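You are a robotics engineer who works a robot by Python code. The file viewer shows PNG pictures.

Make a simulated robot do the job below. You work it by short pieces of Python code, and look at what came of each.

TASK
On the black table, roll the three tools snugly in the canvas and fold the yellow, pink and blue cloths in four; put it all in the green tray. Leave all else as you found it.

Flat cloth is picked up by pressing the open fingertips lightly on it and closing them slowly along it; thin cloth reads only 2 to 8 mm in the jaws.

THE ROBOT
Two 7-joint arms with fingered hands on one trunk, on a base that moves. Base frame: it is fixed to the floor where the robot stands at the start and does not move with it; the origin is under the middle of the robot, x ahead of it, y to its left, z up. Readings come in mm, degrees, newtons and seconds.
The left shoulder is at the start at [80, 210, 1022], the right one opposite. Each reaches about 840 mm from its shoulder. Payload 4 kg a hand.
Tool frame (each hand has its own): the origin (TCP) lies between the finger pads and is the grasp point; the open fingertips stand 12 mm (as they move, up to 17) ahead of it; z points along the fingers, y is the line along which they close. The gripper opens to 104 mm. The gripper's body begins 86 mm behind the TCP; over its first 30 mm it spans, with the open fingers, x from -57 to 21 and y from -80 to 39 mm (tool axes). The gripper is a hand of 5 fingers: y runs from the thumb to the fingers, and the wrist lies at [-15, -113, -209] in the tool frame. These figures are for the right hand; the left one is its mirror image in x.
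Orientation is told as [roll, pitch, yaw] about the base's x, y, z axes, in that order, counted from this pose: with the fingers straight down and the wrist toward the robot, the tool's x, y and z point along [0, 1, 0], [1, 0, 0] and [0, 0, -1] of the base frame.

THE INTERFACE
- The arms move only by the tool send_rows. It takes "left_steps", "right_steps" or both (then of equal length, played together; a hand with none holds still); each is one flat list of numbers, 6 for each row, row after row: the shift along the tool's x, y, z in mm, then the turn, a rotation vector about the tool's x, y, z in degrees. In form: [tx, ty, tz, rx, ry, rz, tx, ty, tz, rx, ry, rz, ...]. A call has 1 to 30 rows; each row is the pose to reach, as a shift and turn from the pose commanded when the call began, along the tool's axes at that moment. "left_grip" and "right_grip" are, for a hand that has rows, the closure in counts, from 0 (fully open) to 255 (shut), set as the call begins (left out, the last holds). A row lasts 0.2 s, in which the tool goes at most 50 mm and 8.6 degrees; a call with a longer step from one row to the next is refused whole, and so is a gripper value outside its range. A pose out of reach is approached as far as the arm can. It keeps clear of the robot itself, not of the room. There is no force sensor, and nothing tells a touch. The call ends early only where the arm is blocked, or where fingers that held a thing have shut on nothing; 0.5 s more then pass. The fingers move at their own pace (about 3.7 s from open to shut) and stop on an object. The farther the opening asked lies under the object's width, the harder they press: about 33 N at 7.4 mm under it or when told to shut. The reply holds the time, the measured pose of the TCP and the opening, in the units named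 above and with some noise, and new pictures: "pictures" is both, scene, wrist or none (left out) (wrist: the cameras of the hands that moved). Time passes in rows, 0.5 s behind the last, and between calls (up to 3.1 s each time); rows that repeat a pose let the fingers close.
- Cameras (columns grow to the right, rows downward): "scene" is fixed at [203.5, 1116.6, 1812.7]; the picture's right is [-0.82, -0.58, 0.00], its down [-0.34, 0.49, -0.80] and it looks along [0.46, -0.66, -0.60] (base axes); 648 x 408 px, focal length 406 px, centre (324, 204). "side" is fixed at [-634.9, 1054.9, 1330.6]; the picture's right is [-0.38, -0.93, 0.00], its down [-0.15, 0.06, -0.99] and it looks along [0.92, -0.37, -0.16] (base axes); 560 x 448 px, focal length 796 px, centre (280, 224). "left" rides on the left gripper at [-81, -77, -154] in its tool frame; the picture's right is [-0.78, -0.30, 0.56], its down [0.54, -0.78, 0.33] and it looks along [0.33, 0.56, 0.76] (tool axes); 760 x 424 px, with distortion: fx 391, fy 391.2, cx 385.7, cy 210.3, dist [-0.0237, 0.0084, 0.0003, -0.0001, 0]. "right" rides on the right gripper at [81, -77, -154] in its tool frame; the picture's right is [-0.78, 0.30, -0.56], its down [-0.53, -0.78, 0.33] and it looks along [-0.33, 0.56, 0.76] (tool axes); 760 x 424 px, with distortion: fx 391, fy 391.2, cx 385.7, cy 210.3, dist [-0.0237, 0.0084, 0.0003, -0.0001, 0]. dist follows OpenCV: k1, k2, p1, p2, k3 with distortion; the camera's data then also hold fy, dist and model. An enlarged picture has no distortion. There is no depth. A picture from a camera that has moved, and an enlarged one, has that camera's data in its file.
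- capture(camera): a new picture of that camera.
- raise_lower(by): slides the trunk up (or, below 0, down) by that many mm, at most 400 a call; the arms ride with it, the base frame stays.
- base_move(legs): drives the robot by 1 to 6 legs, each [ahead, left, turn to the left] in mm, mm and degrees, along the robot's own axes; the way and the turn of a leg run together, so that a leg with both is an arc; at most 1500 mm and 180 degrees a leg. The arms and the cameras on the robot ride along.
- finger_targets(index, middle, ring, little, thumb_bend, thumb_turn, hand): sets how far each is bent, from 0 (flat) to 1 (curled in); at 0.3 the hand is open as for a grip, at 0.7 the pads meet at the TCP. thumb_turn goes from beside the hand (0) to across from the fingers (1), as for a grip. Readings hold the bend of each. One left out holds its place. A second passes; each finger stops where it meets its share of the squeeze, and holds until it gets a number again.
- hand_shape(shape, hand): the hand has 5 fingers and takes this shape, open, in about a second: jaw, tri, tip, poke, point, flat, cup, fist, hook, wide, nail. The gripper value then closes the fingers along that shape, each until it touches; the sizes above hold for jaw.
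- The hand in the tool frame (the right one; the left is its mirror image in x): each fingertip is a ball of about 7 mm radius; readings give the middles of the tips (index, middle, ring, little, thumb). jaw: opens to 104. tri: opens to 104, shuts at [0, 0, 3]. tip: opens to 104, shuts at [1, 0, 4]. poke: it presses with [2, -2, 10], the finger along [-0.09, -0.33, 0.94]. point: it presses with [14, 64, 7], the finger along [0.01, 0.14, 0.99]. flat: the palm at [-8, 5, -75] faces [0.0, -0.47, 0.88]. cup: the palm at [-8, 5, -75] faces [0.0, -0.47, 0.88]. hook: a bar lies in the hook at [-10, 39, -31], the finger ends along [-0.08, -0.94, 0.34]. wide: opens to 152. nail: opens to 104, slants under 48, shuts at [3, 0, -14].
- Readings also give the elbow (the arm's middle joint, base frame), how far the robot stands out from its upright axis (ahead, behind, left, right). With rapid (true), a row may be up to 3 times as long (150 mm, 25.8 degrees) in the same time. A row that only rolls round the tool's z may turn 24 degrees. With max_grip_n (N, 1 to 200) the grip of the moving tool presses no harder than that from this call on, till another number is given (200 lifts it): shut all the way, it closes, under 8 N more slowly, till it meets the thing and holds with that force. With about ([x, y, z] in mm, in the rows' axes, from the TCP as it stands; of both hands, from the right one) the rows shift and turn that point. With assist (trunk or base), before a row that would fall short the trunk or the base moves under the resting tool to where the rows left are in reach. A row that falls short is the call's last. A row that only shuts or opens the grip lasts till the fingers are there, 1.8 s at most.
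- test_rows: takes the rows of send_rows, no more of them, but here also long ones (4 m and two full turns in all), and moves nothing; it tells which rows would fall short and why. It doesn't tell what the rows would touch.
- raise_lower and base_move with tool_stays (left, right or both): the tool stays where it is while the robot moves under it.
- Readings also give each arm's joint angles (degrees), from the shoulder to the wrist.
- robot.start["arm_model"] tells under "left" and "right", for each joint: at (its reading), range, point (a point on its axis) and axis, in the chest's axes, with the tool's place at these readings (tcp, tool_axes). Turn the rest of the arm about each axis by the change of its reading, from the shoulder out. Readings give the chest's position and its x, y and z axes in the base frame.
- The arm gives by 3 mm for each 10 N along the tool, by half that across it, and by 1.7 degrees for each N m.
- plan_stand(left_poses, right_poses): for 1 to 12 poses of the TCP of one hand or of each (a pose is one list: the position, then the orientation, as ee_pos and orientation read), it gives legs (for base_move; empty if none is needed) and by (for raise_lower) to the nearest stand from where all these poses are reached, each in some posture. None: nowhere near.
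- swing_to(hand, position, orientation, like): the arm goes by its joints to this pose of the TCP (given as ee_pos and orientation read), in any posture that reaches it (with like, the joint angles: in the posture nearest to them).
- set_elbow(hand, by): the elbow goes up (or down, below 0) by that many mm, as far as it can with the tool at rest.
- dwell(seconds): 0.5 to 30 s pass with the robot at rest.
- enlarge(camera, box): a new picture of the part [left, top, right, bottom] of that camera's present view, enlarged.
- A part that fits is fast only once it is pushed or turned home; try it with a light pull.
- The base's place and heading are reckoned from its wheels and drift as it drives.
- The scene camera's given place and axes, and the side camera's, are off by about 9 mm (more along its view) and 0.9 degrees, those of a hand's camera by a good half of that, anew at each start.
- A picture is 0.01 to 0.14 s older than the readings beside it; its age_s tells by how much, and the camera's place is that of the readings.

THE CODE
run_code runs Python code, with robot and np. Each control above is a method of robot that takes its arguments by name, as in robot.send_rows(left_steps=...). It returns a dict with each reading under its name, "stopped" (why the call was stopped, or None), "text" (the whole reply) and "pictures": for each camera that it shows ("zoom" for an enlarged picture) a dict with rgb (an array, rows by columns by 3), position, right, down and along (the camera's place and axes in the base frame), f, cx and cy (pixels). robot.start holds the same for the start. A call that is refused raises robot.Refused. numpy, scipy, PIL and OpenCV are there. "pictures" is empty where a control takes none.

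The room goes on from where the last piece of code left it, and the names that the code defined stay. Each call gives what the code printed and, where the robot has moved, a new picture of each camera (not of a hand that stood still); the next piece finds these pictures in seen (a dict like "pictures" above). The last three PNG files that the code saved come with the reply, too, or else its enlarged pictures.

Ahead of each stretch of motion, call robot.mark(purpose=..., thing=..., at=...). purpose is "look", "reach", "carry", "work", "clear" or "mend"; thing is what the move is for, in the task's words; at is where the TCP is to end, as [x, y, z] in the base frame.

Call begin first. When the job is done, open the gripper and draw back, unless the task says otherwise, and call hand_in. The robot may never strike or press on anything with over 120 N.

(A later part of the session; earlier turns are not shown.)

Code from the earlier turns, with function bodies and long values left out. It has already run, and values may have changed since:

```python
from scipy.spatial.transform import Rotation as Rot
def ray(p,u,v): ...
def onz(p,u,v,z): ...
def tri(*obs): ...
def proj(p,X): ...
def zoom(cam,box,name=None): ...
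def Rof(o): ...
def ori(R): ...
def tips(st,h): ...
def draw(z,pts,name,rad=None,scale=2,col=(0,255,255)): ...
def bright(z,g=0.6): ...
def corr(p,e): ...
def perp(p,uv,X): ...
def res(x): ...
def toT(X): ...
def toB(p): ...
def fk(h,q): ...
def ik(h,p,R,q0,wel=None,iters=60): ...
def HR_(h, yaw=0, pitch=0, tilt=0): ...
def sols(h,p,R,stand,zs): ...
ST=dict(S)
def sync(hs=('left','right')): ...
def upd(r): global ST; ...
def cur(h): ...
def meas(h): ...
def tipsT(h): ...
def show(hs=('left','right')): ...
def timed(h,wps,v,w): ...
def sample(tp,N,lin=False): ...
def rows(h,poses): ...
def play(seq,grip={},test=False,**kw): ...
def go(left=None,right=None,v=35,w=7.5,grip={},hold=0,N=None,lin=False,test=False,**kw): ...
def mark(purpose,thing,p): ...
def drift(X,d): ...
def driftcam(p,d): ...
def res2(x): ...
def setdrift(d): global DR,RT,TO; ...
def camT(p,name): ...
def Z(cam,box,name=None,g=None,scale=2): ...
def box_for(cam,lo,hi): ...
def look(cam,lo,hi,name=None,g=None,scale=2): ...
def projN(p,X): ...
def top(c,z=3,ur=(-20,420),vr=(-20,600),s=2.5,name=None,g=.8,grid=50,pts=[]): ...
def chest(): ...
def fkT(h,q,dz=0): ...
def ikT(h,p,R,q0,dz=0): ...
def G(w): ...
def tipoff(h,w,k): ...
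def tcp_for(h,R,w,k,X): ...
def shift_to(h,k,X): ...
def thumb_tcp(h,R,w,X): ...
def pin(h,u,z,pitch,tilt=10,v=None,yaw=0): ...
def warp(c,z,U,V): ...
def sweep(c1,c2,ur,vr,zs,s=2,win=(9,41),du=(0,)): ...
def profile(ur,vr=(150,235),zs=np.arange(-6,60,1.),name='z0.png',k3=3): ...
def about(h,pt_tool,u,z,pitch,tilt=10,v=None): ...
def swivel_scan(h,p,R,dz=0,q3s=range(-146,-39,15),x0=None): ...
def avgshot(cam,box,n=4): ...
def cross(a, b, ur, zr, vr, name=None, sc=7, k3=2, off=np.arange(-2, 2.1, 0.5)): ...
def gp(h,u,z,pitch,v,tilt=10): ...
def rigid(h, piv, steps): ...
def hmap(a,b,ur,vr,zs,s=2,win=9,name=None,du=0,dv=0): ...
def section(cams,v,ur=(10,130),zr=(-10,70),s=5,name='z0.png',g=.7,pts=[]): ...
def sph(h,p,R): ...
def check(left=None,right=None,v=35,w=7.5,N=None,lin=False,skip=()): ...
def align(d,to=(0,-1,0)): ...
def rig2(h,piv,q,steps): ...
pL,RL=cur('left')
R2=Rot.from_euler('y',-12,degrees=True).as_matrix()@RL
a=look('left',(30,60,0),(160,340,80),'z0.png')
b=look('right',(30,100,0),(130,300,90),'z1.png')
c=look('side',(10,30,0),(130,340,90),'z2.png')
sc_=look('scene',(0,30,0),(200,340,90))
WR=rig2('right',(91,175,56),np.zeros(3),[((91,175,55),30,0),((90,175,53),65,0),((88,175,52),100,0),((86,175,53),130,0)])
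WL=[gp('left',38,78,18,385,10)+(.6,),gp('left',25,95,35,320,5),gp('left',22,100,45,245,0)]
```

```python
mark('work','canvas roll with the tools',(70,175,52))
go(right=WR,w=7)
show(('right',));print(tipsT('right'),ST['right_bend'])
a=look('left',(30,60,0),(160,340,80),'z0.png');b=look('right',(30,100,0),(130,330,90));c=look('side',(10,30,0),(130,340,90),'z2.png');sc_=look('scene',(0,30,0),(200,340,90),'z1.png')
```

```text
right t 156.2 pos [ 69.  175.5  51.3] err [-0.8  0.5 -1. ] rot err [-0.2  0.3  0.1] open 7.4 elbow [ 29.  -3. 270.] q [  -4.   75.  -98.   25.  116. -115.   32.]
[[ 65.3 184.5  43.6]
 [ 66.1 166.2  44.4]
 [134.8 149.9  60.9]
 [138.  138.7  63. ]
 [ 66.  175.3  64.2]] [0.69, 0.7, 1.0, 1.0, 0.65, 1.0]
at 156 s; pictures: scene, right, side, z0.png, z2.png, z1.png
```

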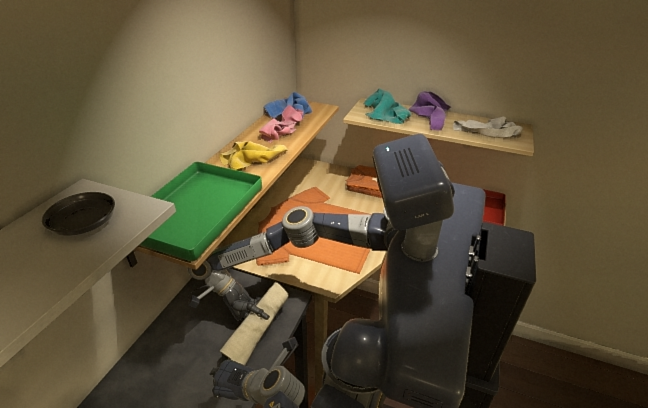

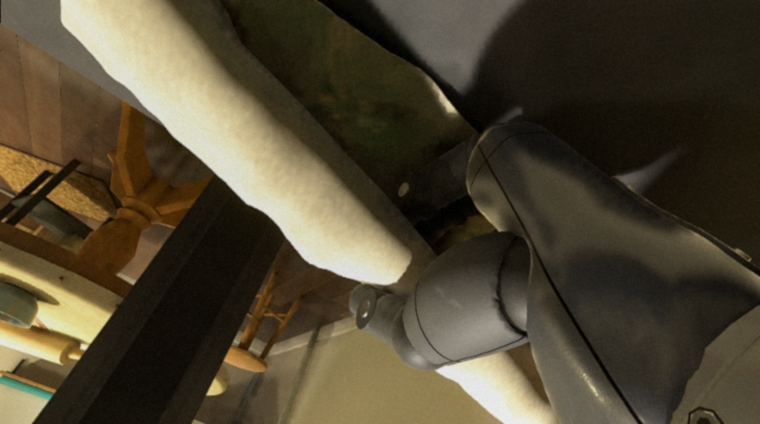

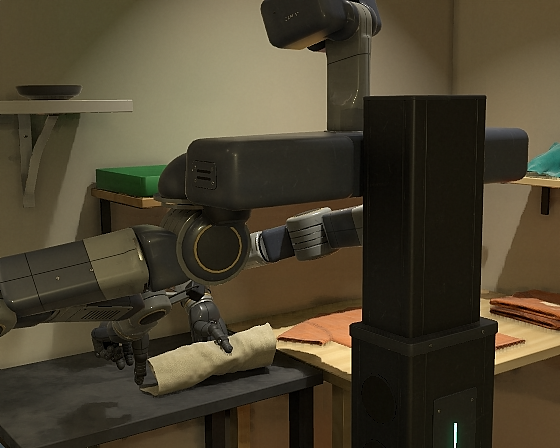

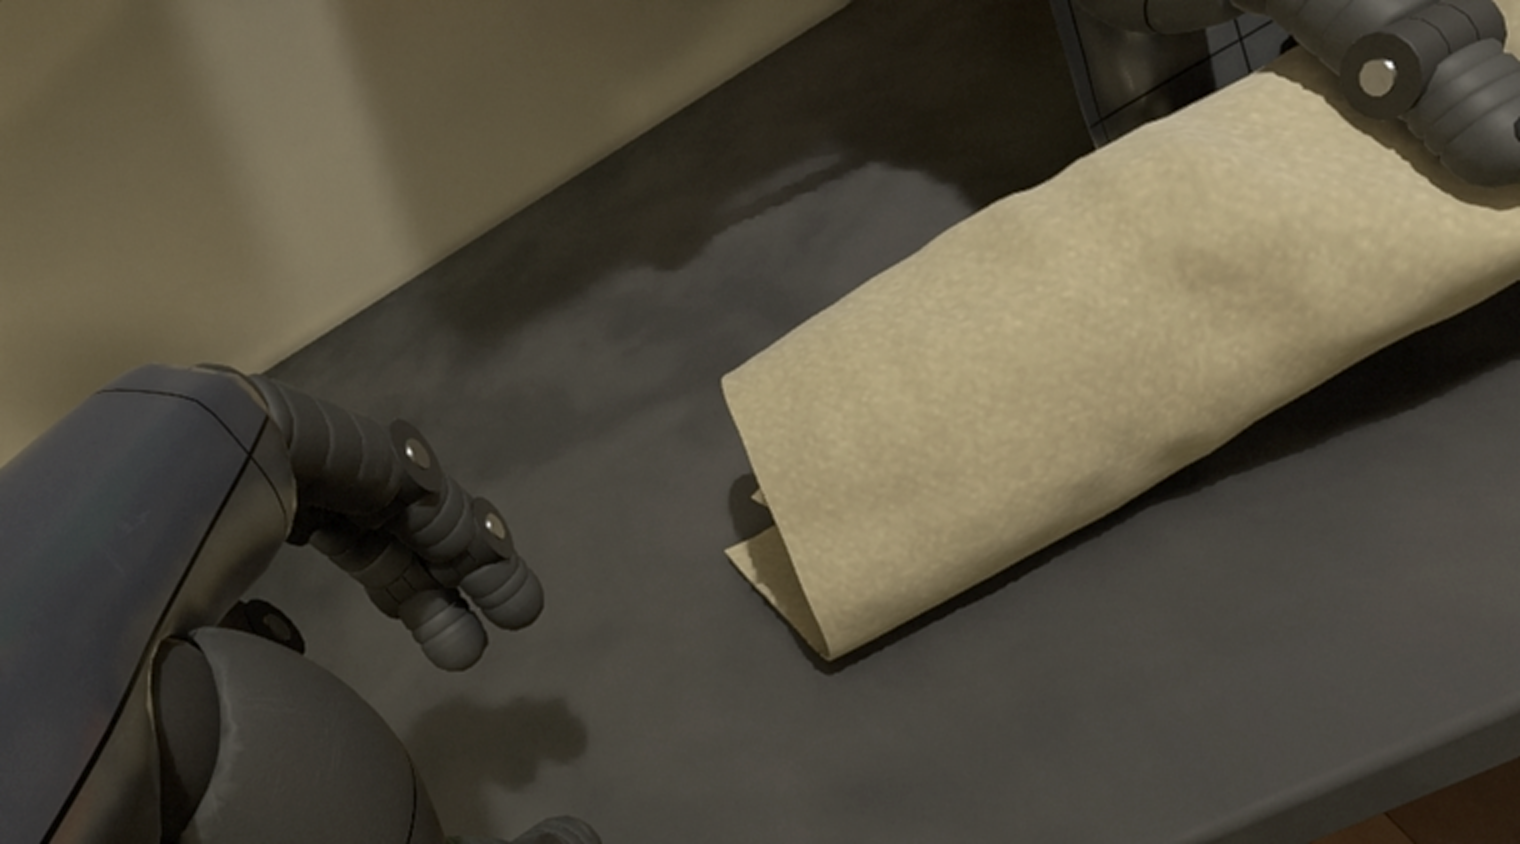

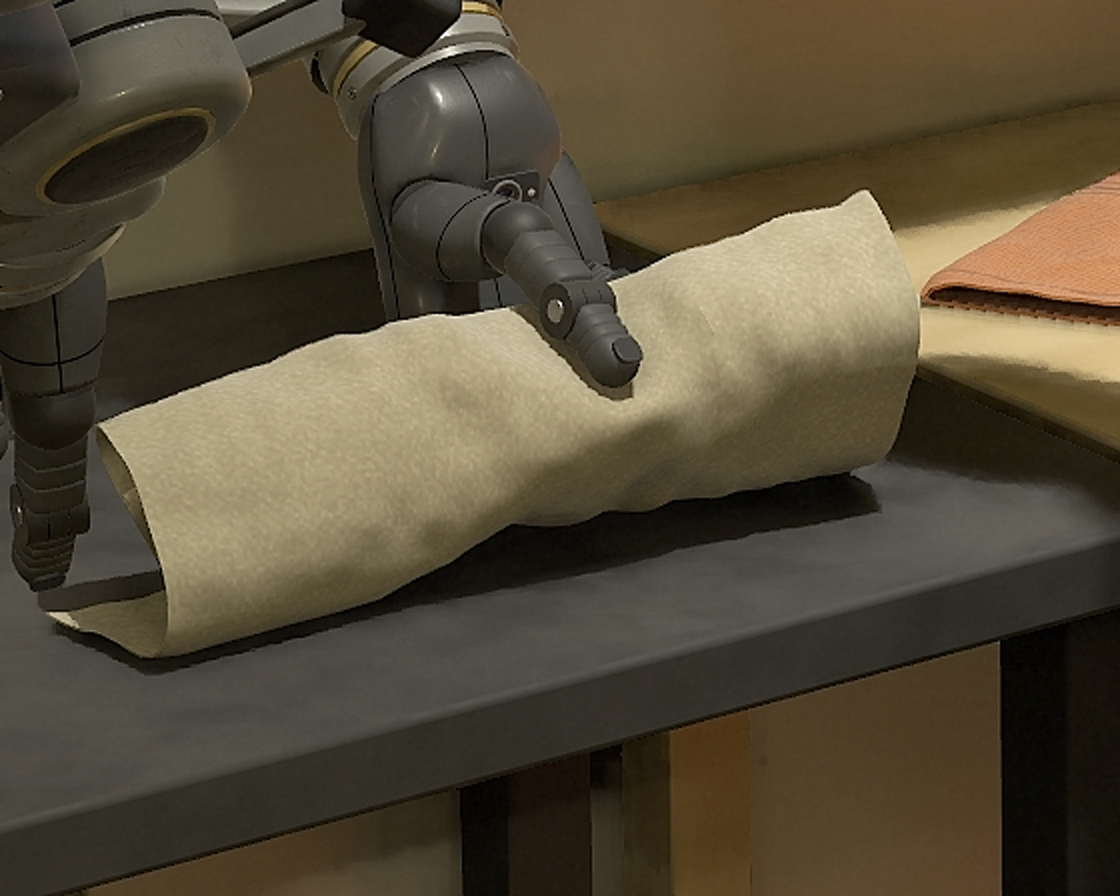

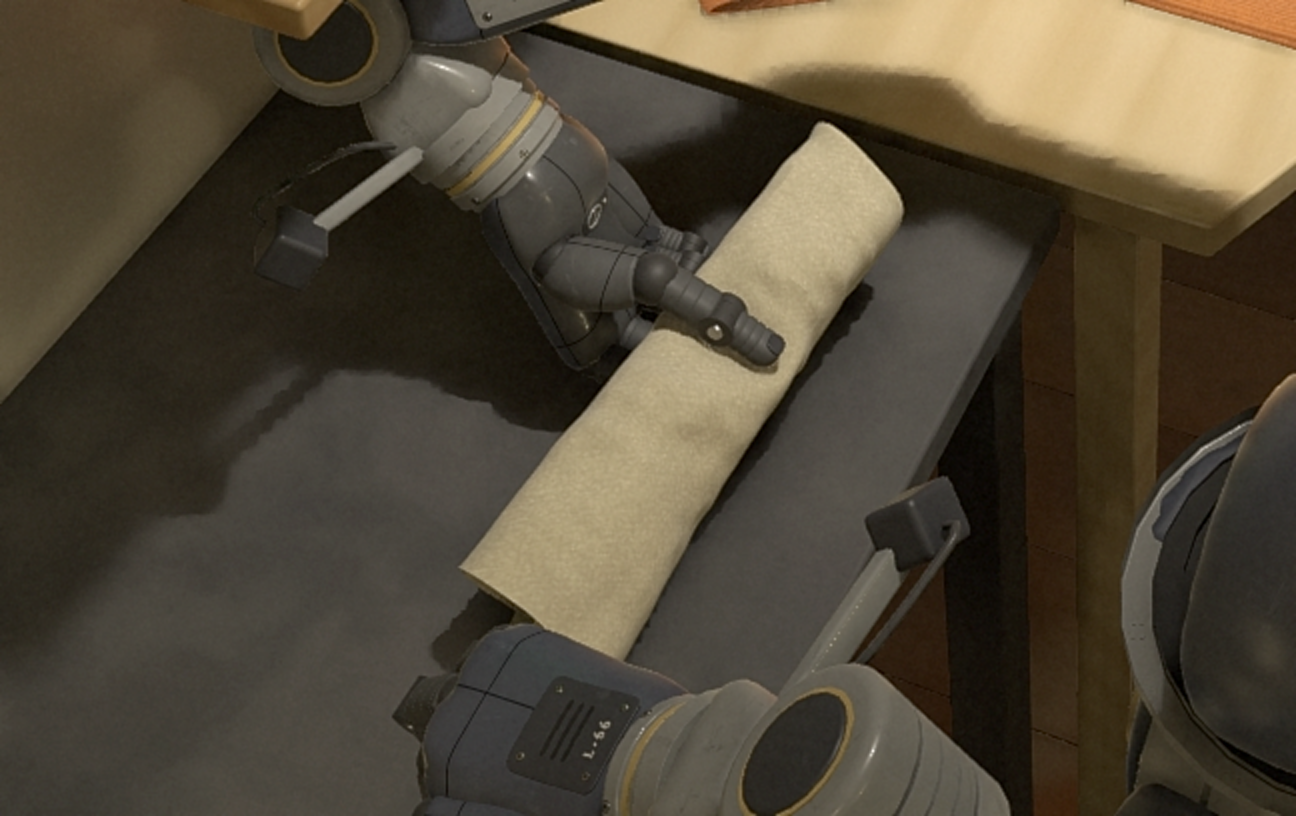

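```python
e=look('side',(50,290,0),(140,335,80),'z1.png',.55)
section([a,b,sc_,c],232,ur=(20,150),zr=(-10,100),s=4,name='z0.png')
draw(bright(b,.5),[],'z2.png')
```

```text
at 156 s; pictures: z1.png, z0.png, z2.png
```

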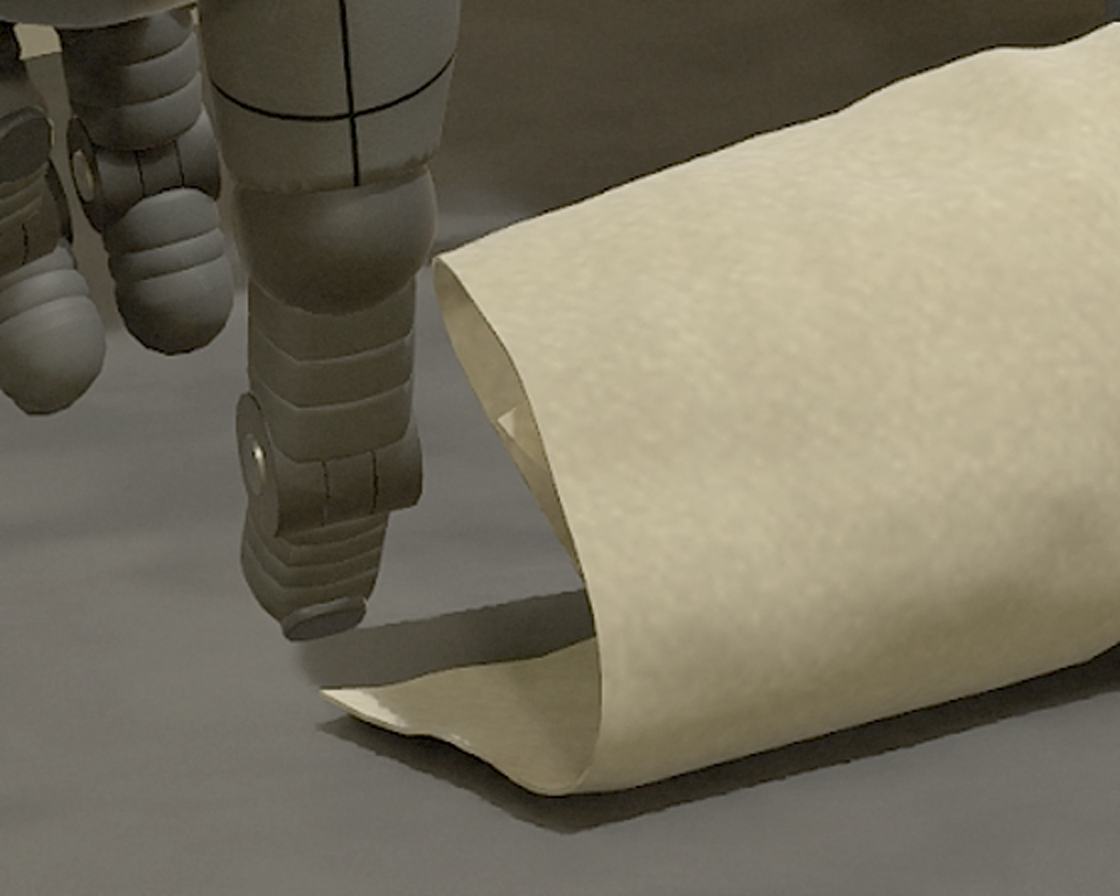

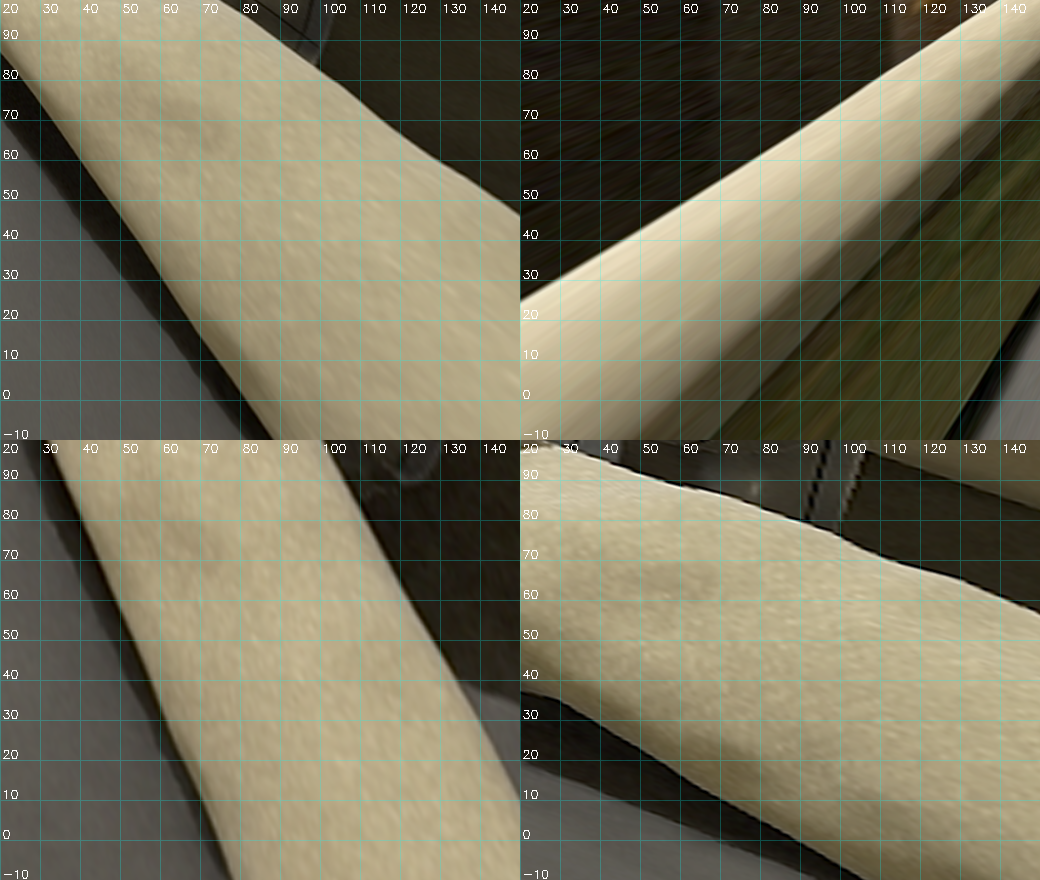

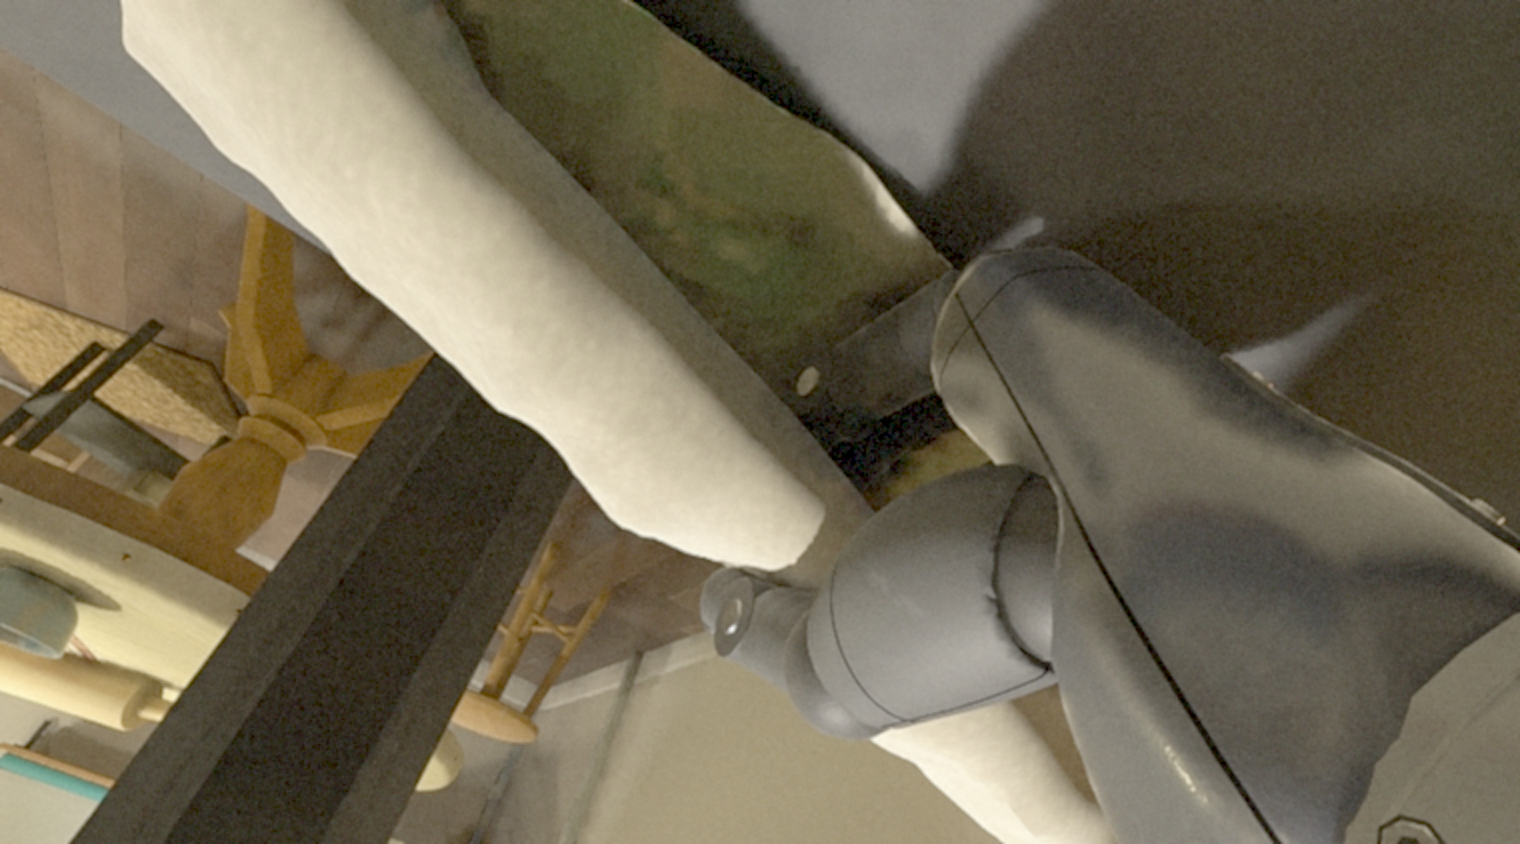

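```python
q=align((-0.17,-1,0.10));Qi=Rot.from_rotvec(-q).as_matrix()
Rg=Qi@HR_('left',0,45,0);pg=np.array([105,232,42.])
W2=[gp('left',30,92,32,315,4),(pg-Rg[:,2]*46,Rg)]
W3=[(pg-Rg[:,2]*14,Rg),(pg,Rg)]
check(left=W2+W3);go(left=W2+W3,test=True)
print([(p+R@tipoff('left',w,k)).round() for (p,R),w in zip(W2[1:]+W3,(74,60,50)) for k in(0,2)])
```

```text
rows 7 {'hands': (33, 6, (9, 11)), 'l table': (25, 6, 11)}
every row is in reach
left fingertips at the last pose, as now bent (base frame): [[789.0, 652.0, 859.0], [787.0, 668.0, 856.0], [721.0, 682.0, 872.0], [715.0, 693.0, 876.0], [750.0, 654.0, 820.0]]
[array([105., 229., 103.]), array([ 44., 242.,  40.]), array([123., 223.,  76.]), array([ 71., 236.,  23.]), array([129., 221.,  63.]), array([ 84., 233.,  16.])]
at 156 s; pictures: scene, side
```

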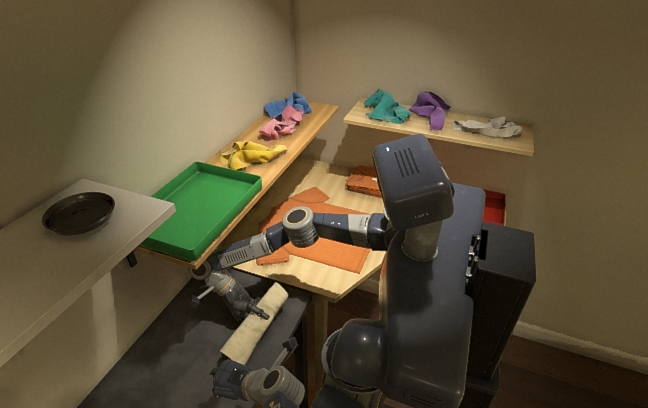

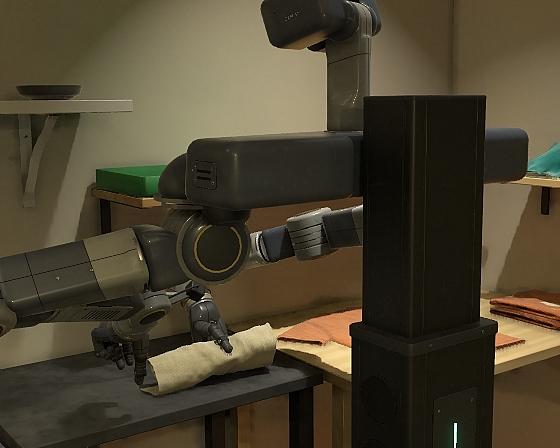

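```python
mark('reach','canvas roll with the tools',pg)
go(left=W2,v=26,grip={'left':G(80)})
go(left=W3,N=4,hold=9,grip={'left':G(8)},max_grip_n=10)
show(('left','right'));print(tipsT('left'),ST['left_bend'],tipsT('right'),ST['right_bend'])
a=look('left',(30,100,0),(130,300,80),'z0.png');b=look('right',(30,100,0),(130,330,90),'z1.png',.6);c=look('side',(10,30,0),(130,340,90),'z2.png');sc_=look('scene',(0,30,0),(200,340,90))
```

```text
left t 161.0 pos [105.5 233.   42.6] err [0.5 1.  0.6] rot err [-0.1 -0.1 -0.1] open 12.8 elbow [-136.  591.  139.] q [  49.   45. -131.  112.  -52.  -73.  103.]
right t 161.0 pos [ 68.7 174.8  51.3] err [-1.  -0.2 -1. ] rot err [ 0.   0.5 -0.1] open 7.2 elbow [ 29.  -4. 270.] q [  -4.   75.  -98.   25.  116. -115.   32.]
[[114.9 222.5  49. ]
 [117.  239.9  45. ]
 [ 61.8 270.2  81.4]
 [ 60.2 282.5  83.7]
 [ 95.5 232.9  30. ]] [0.66, 0.68, 1.0, 1.0, 0.62, 1.0] [[ 65.6 184.2  45.2]
 [ 66.7 165.   45. ]
 [134.4 149.   60.6]
 [137.7 137.8  62.6]
 [ 65.9 177.1  63. ]] [0.7, 0.71, 1.0, 1.0, 0.65, 1.0]
at 161 s; pictures: scene, left, side, z0.png, z1.png, z2.png
```

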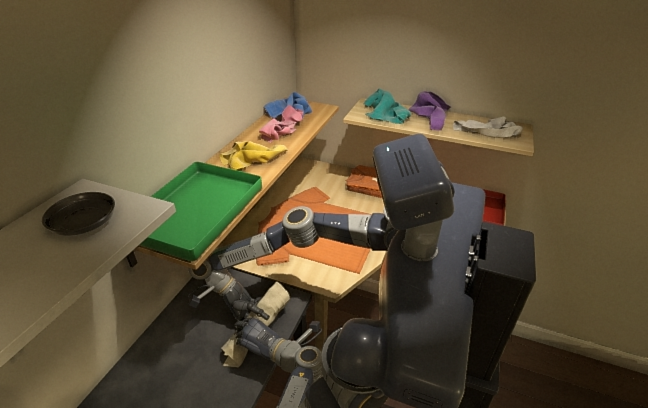

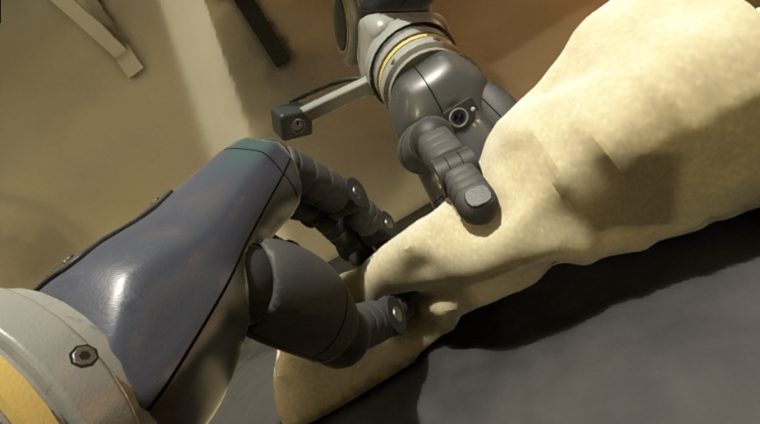

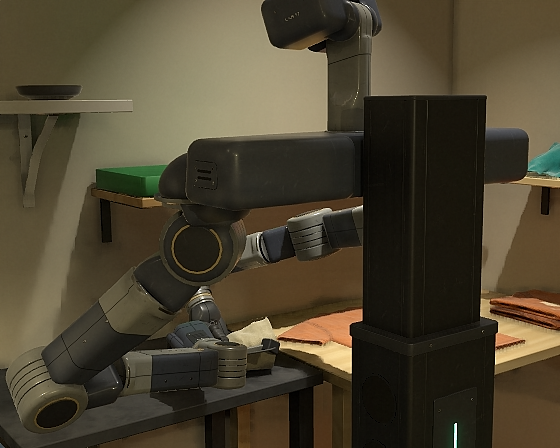

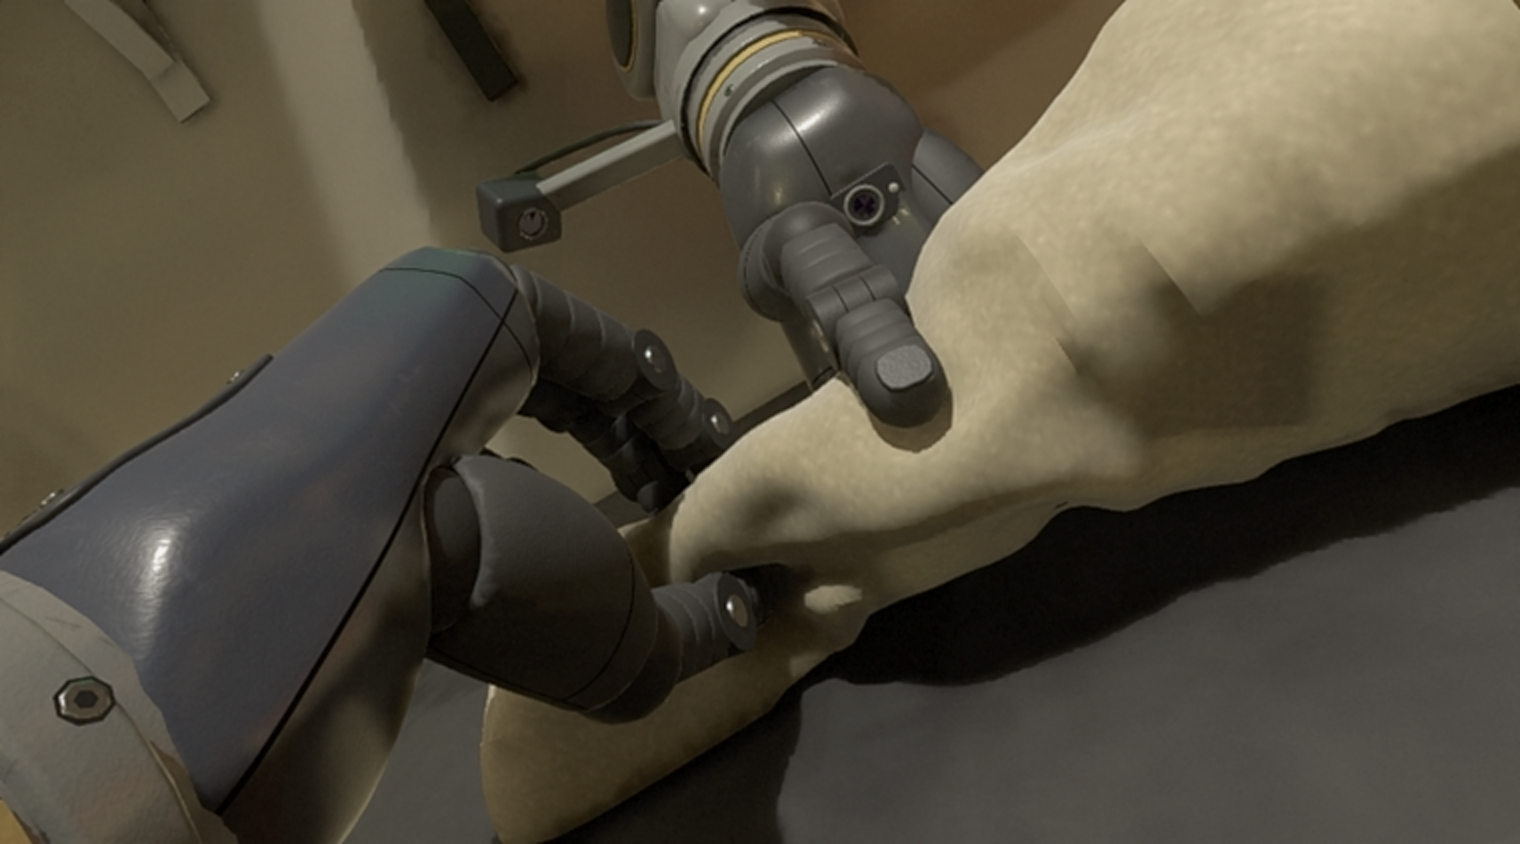

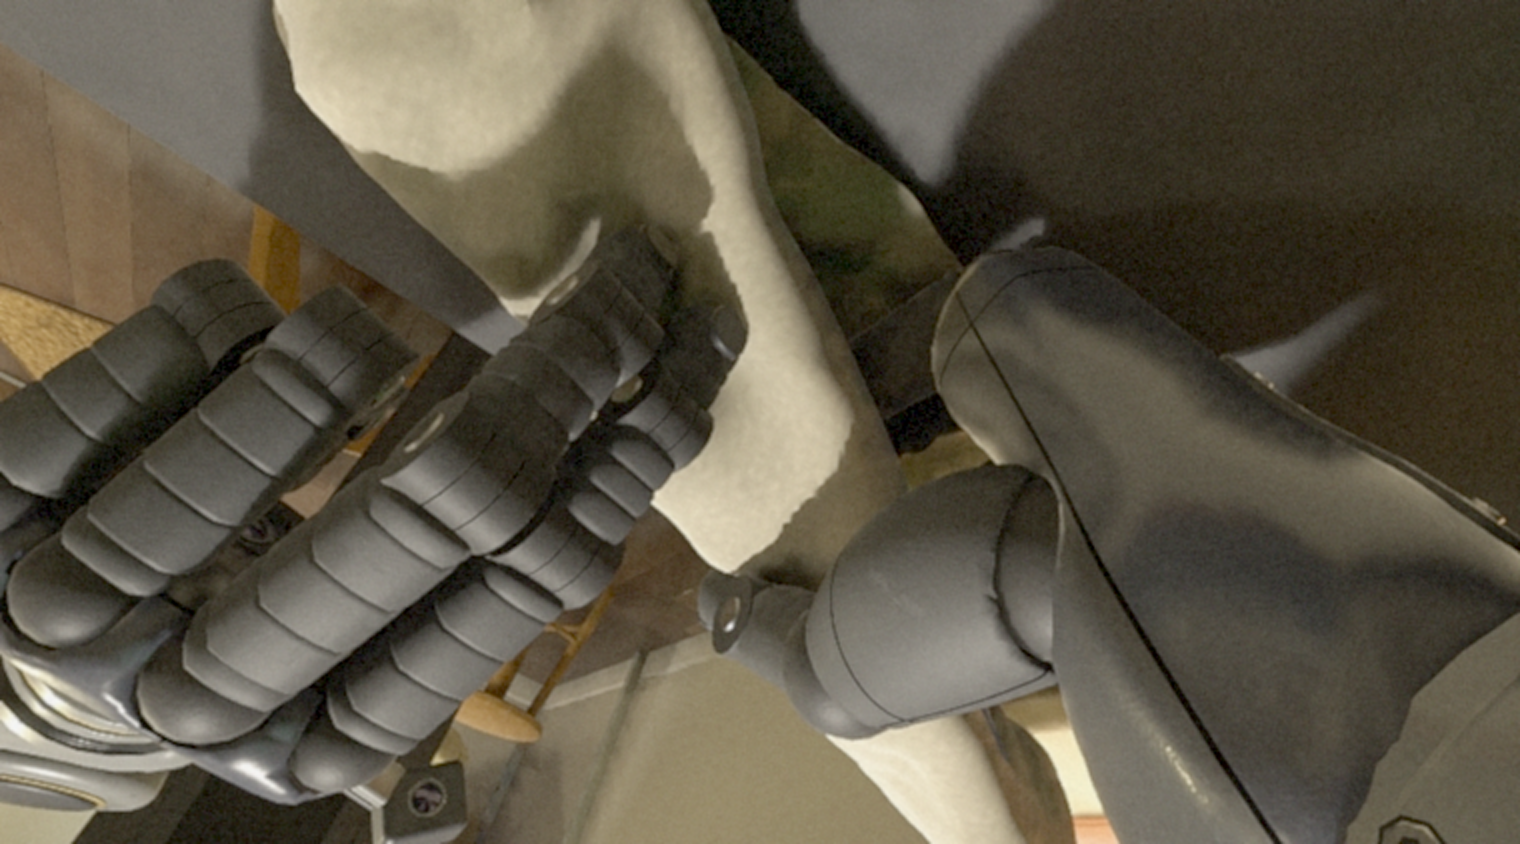

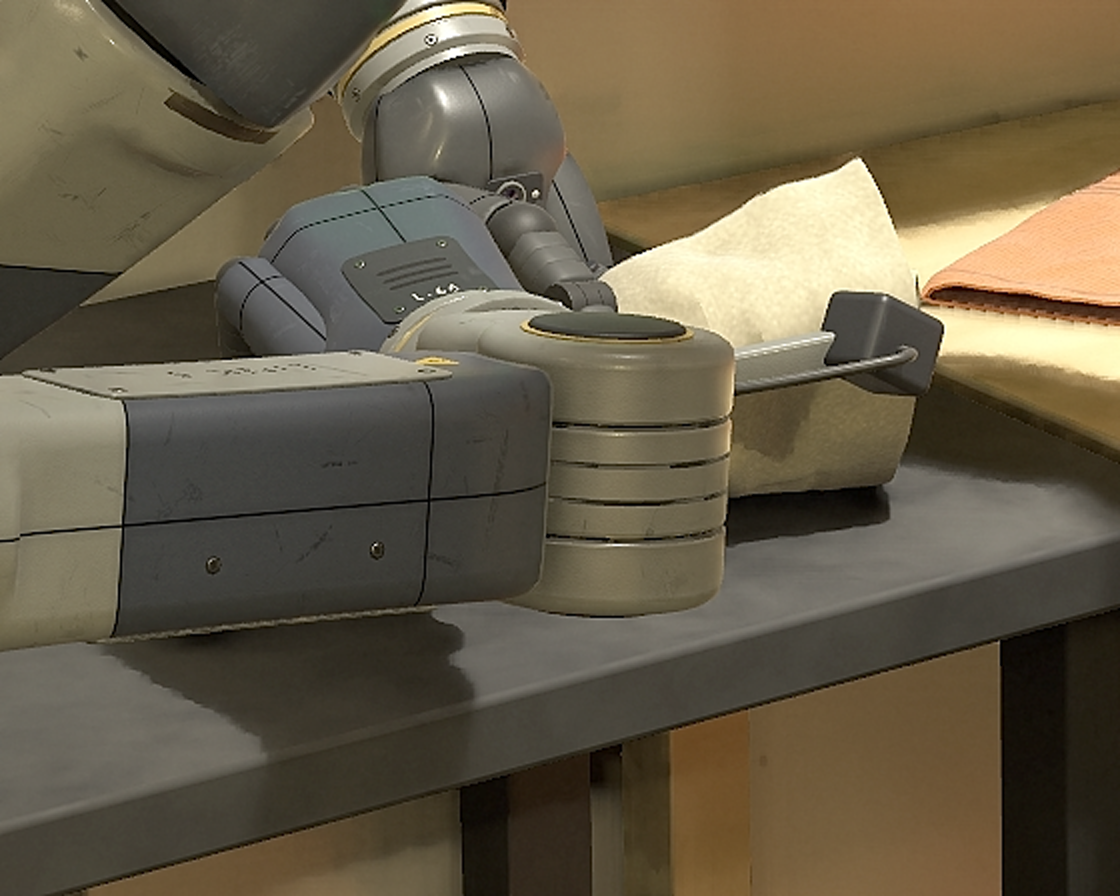

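```python
pR,RR=cur('right')
R2=Rot.from_euler('y',-12,degrees=True).as_matrix()@RR
WR=[(pR+[0,0,1],RR,.5),(pR+[7,0,4],RR,3),(np.array([106,173,55.]),R2,14),gp('right',146,50,-61,150,0)+(22,),gp('right',144,41,-53,50,5),gp('right',92,44,-36,0,10),gp('right',42,62,0,0,10)]
check(right=WR);go(right=WR,test=True)
draw(bright(sc_,.8),[],'z1.png');section([a,b,sc_,c],100,ur=(20,150),zr=(-10,110),s=4,name='z0.png')
```

```text
rows 19 {'hands': (30, 5, (12, 12)), 'r shelf': (14, 12, 3), 'r tray': (33, 12, 3), 'r table': (8, 0, 9)}
every row is in reach
right fingertips at the last pose, as now bent (base frame): [[763.0, 427.0, 859.0], [768.0, 410.0, 857.0], [765.0, 380.0, 923.0], [766.0, 368.0, 925.0], [748.0, 416.0, 860.0]]
at 161 s; pictures: scene, side, z1.png, z0.png
```

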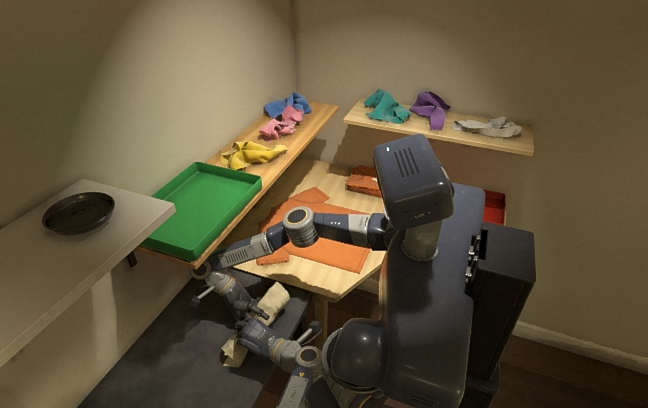

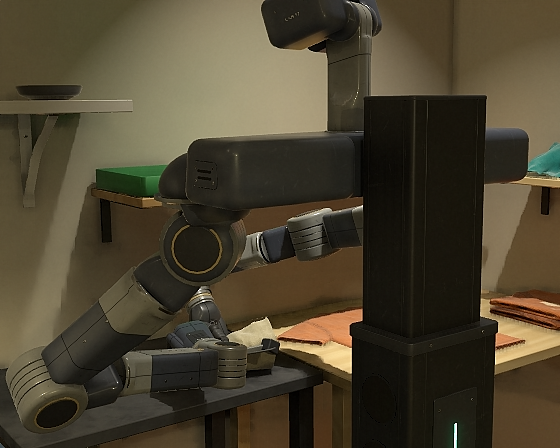

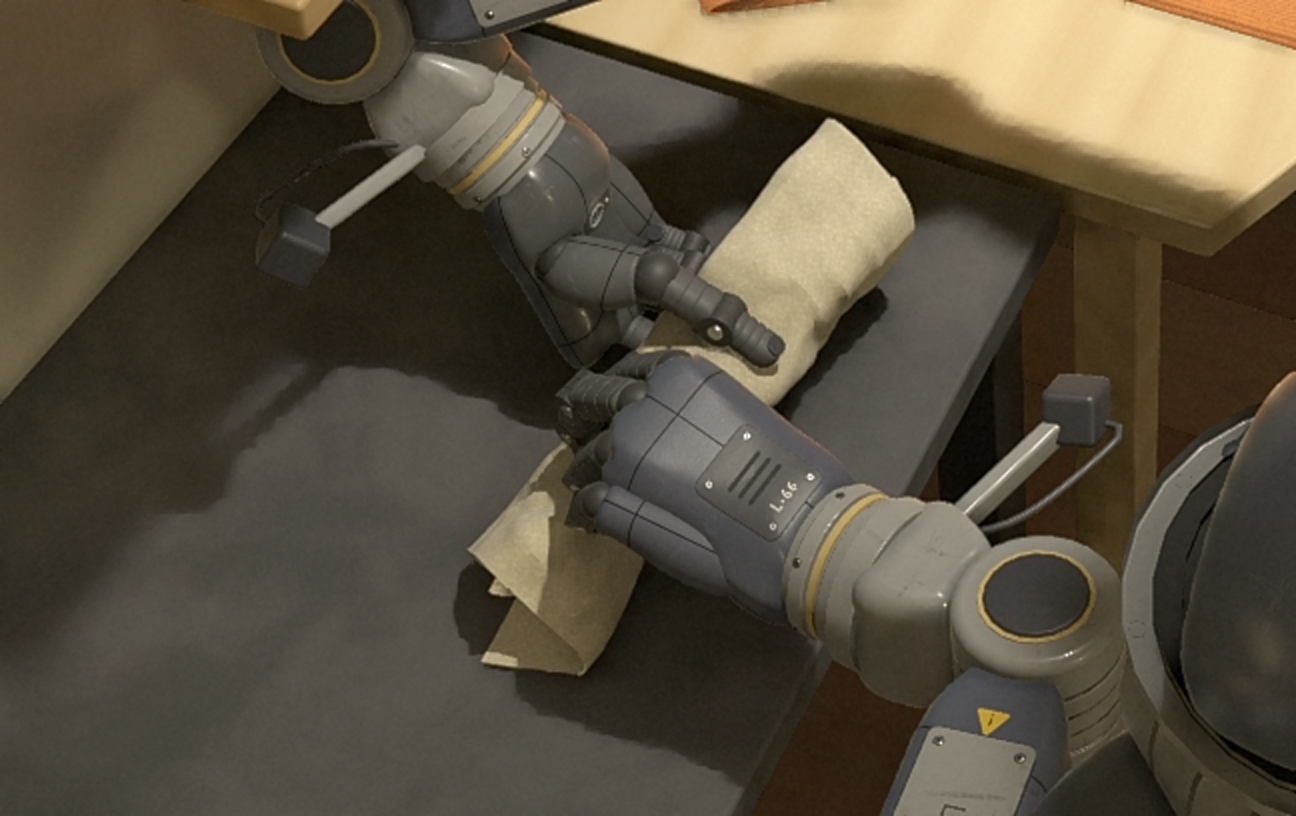

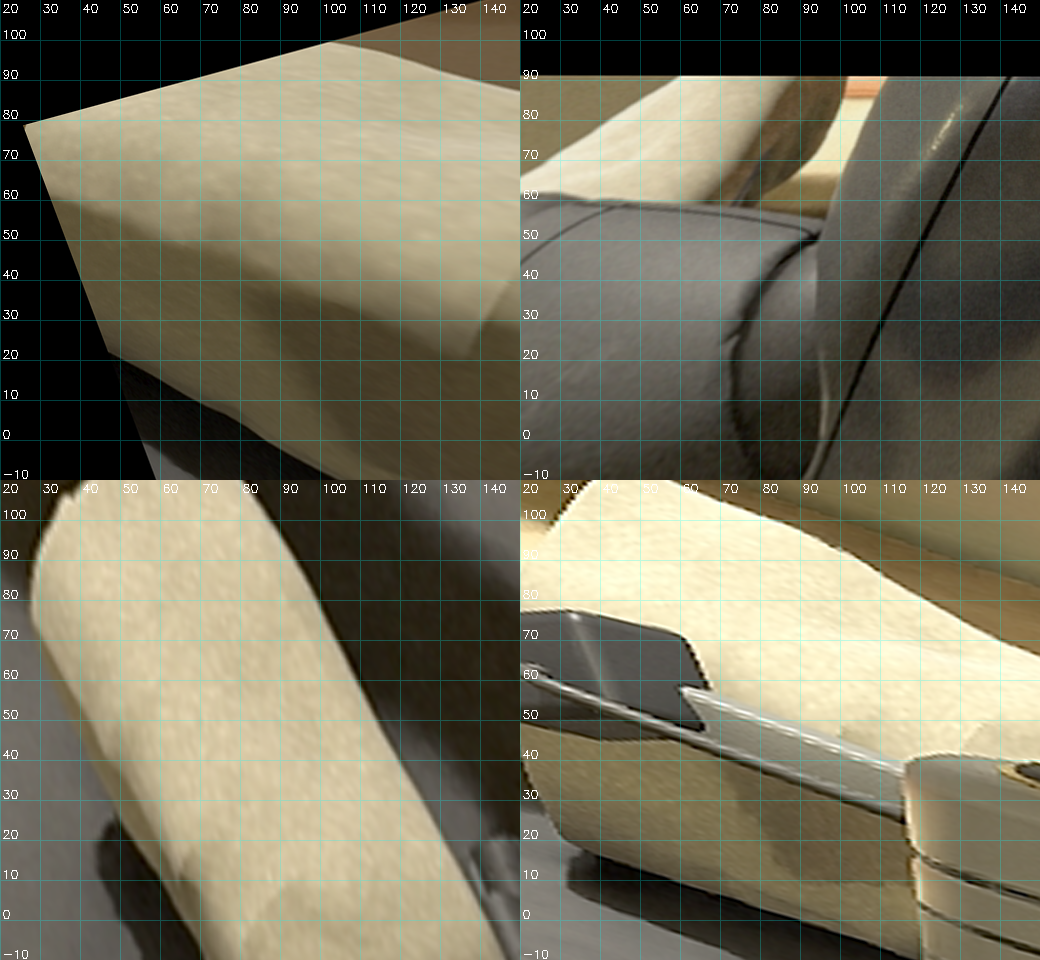

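```python
mark('clear','canvas roll with the tools',(42,0,62))
go(right=WR,grip={'right':G(38)})
show(('left','right'));print(tipsT('left'),ST['left_bend'])
a=look('left',(30,100,0),(130,300,80),'z0.png');b=look('right',(30,50,0),(130,200,90),'z1.png',.7);c=look('side',(10,30,0),(130,340,90));sc_=look('scene',(0,30,0),(200,340,90),'z2.png')
```

```text
left t 166.9 pos [105.4 231.9  41.6] err [ 0.4 -0.1 -0.4] rot err [ 0.1  0.2 -0.2] open 7.0 elbow [-133.  591.  140.] q [  48.   45. -130.  112.  -52.  -74.  104.]
right t 166.9 pos [41.5 -0.4 62.1] err [-0.5 -0.4  0.1] rot err [-0.2  0.5 -0. ] open 40.0 elbow [-209. -302.  359.] q [  77.   92. -114.  132.   40.  -48.   80.]
[[111.6 221.9  45.5]
 [115.3 239.8  43.2]
 [ 65.  267.6  73.9]
 [ 62.9 279.4  76.7]
 [ 95.5 232.2  26.3]] [0.68, 0.69, 0.96, 0.97, 0.66, 1.0]
at 167 s; pictures: scene, right, left, side, z0.png, z1.png, z2.png
```

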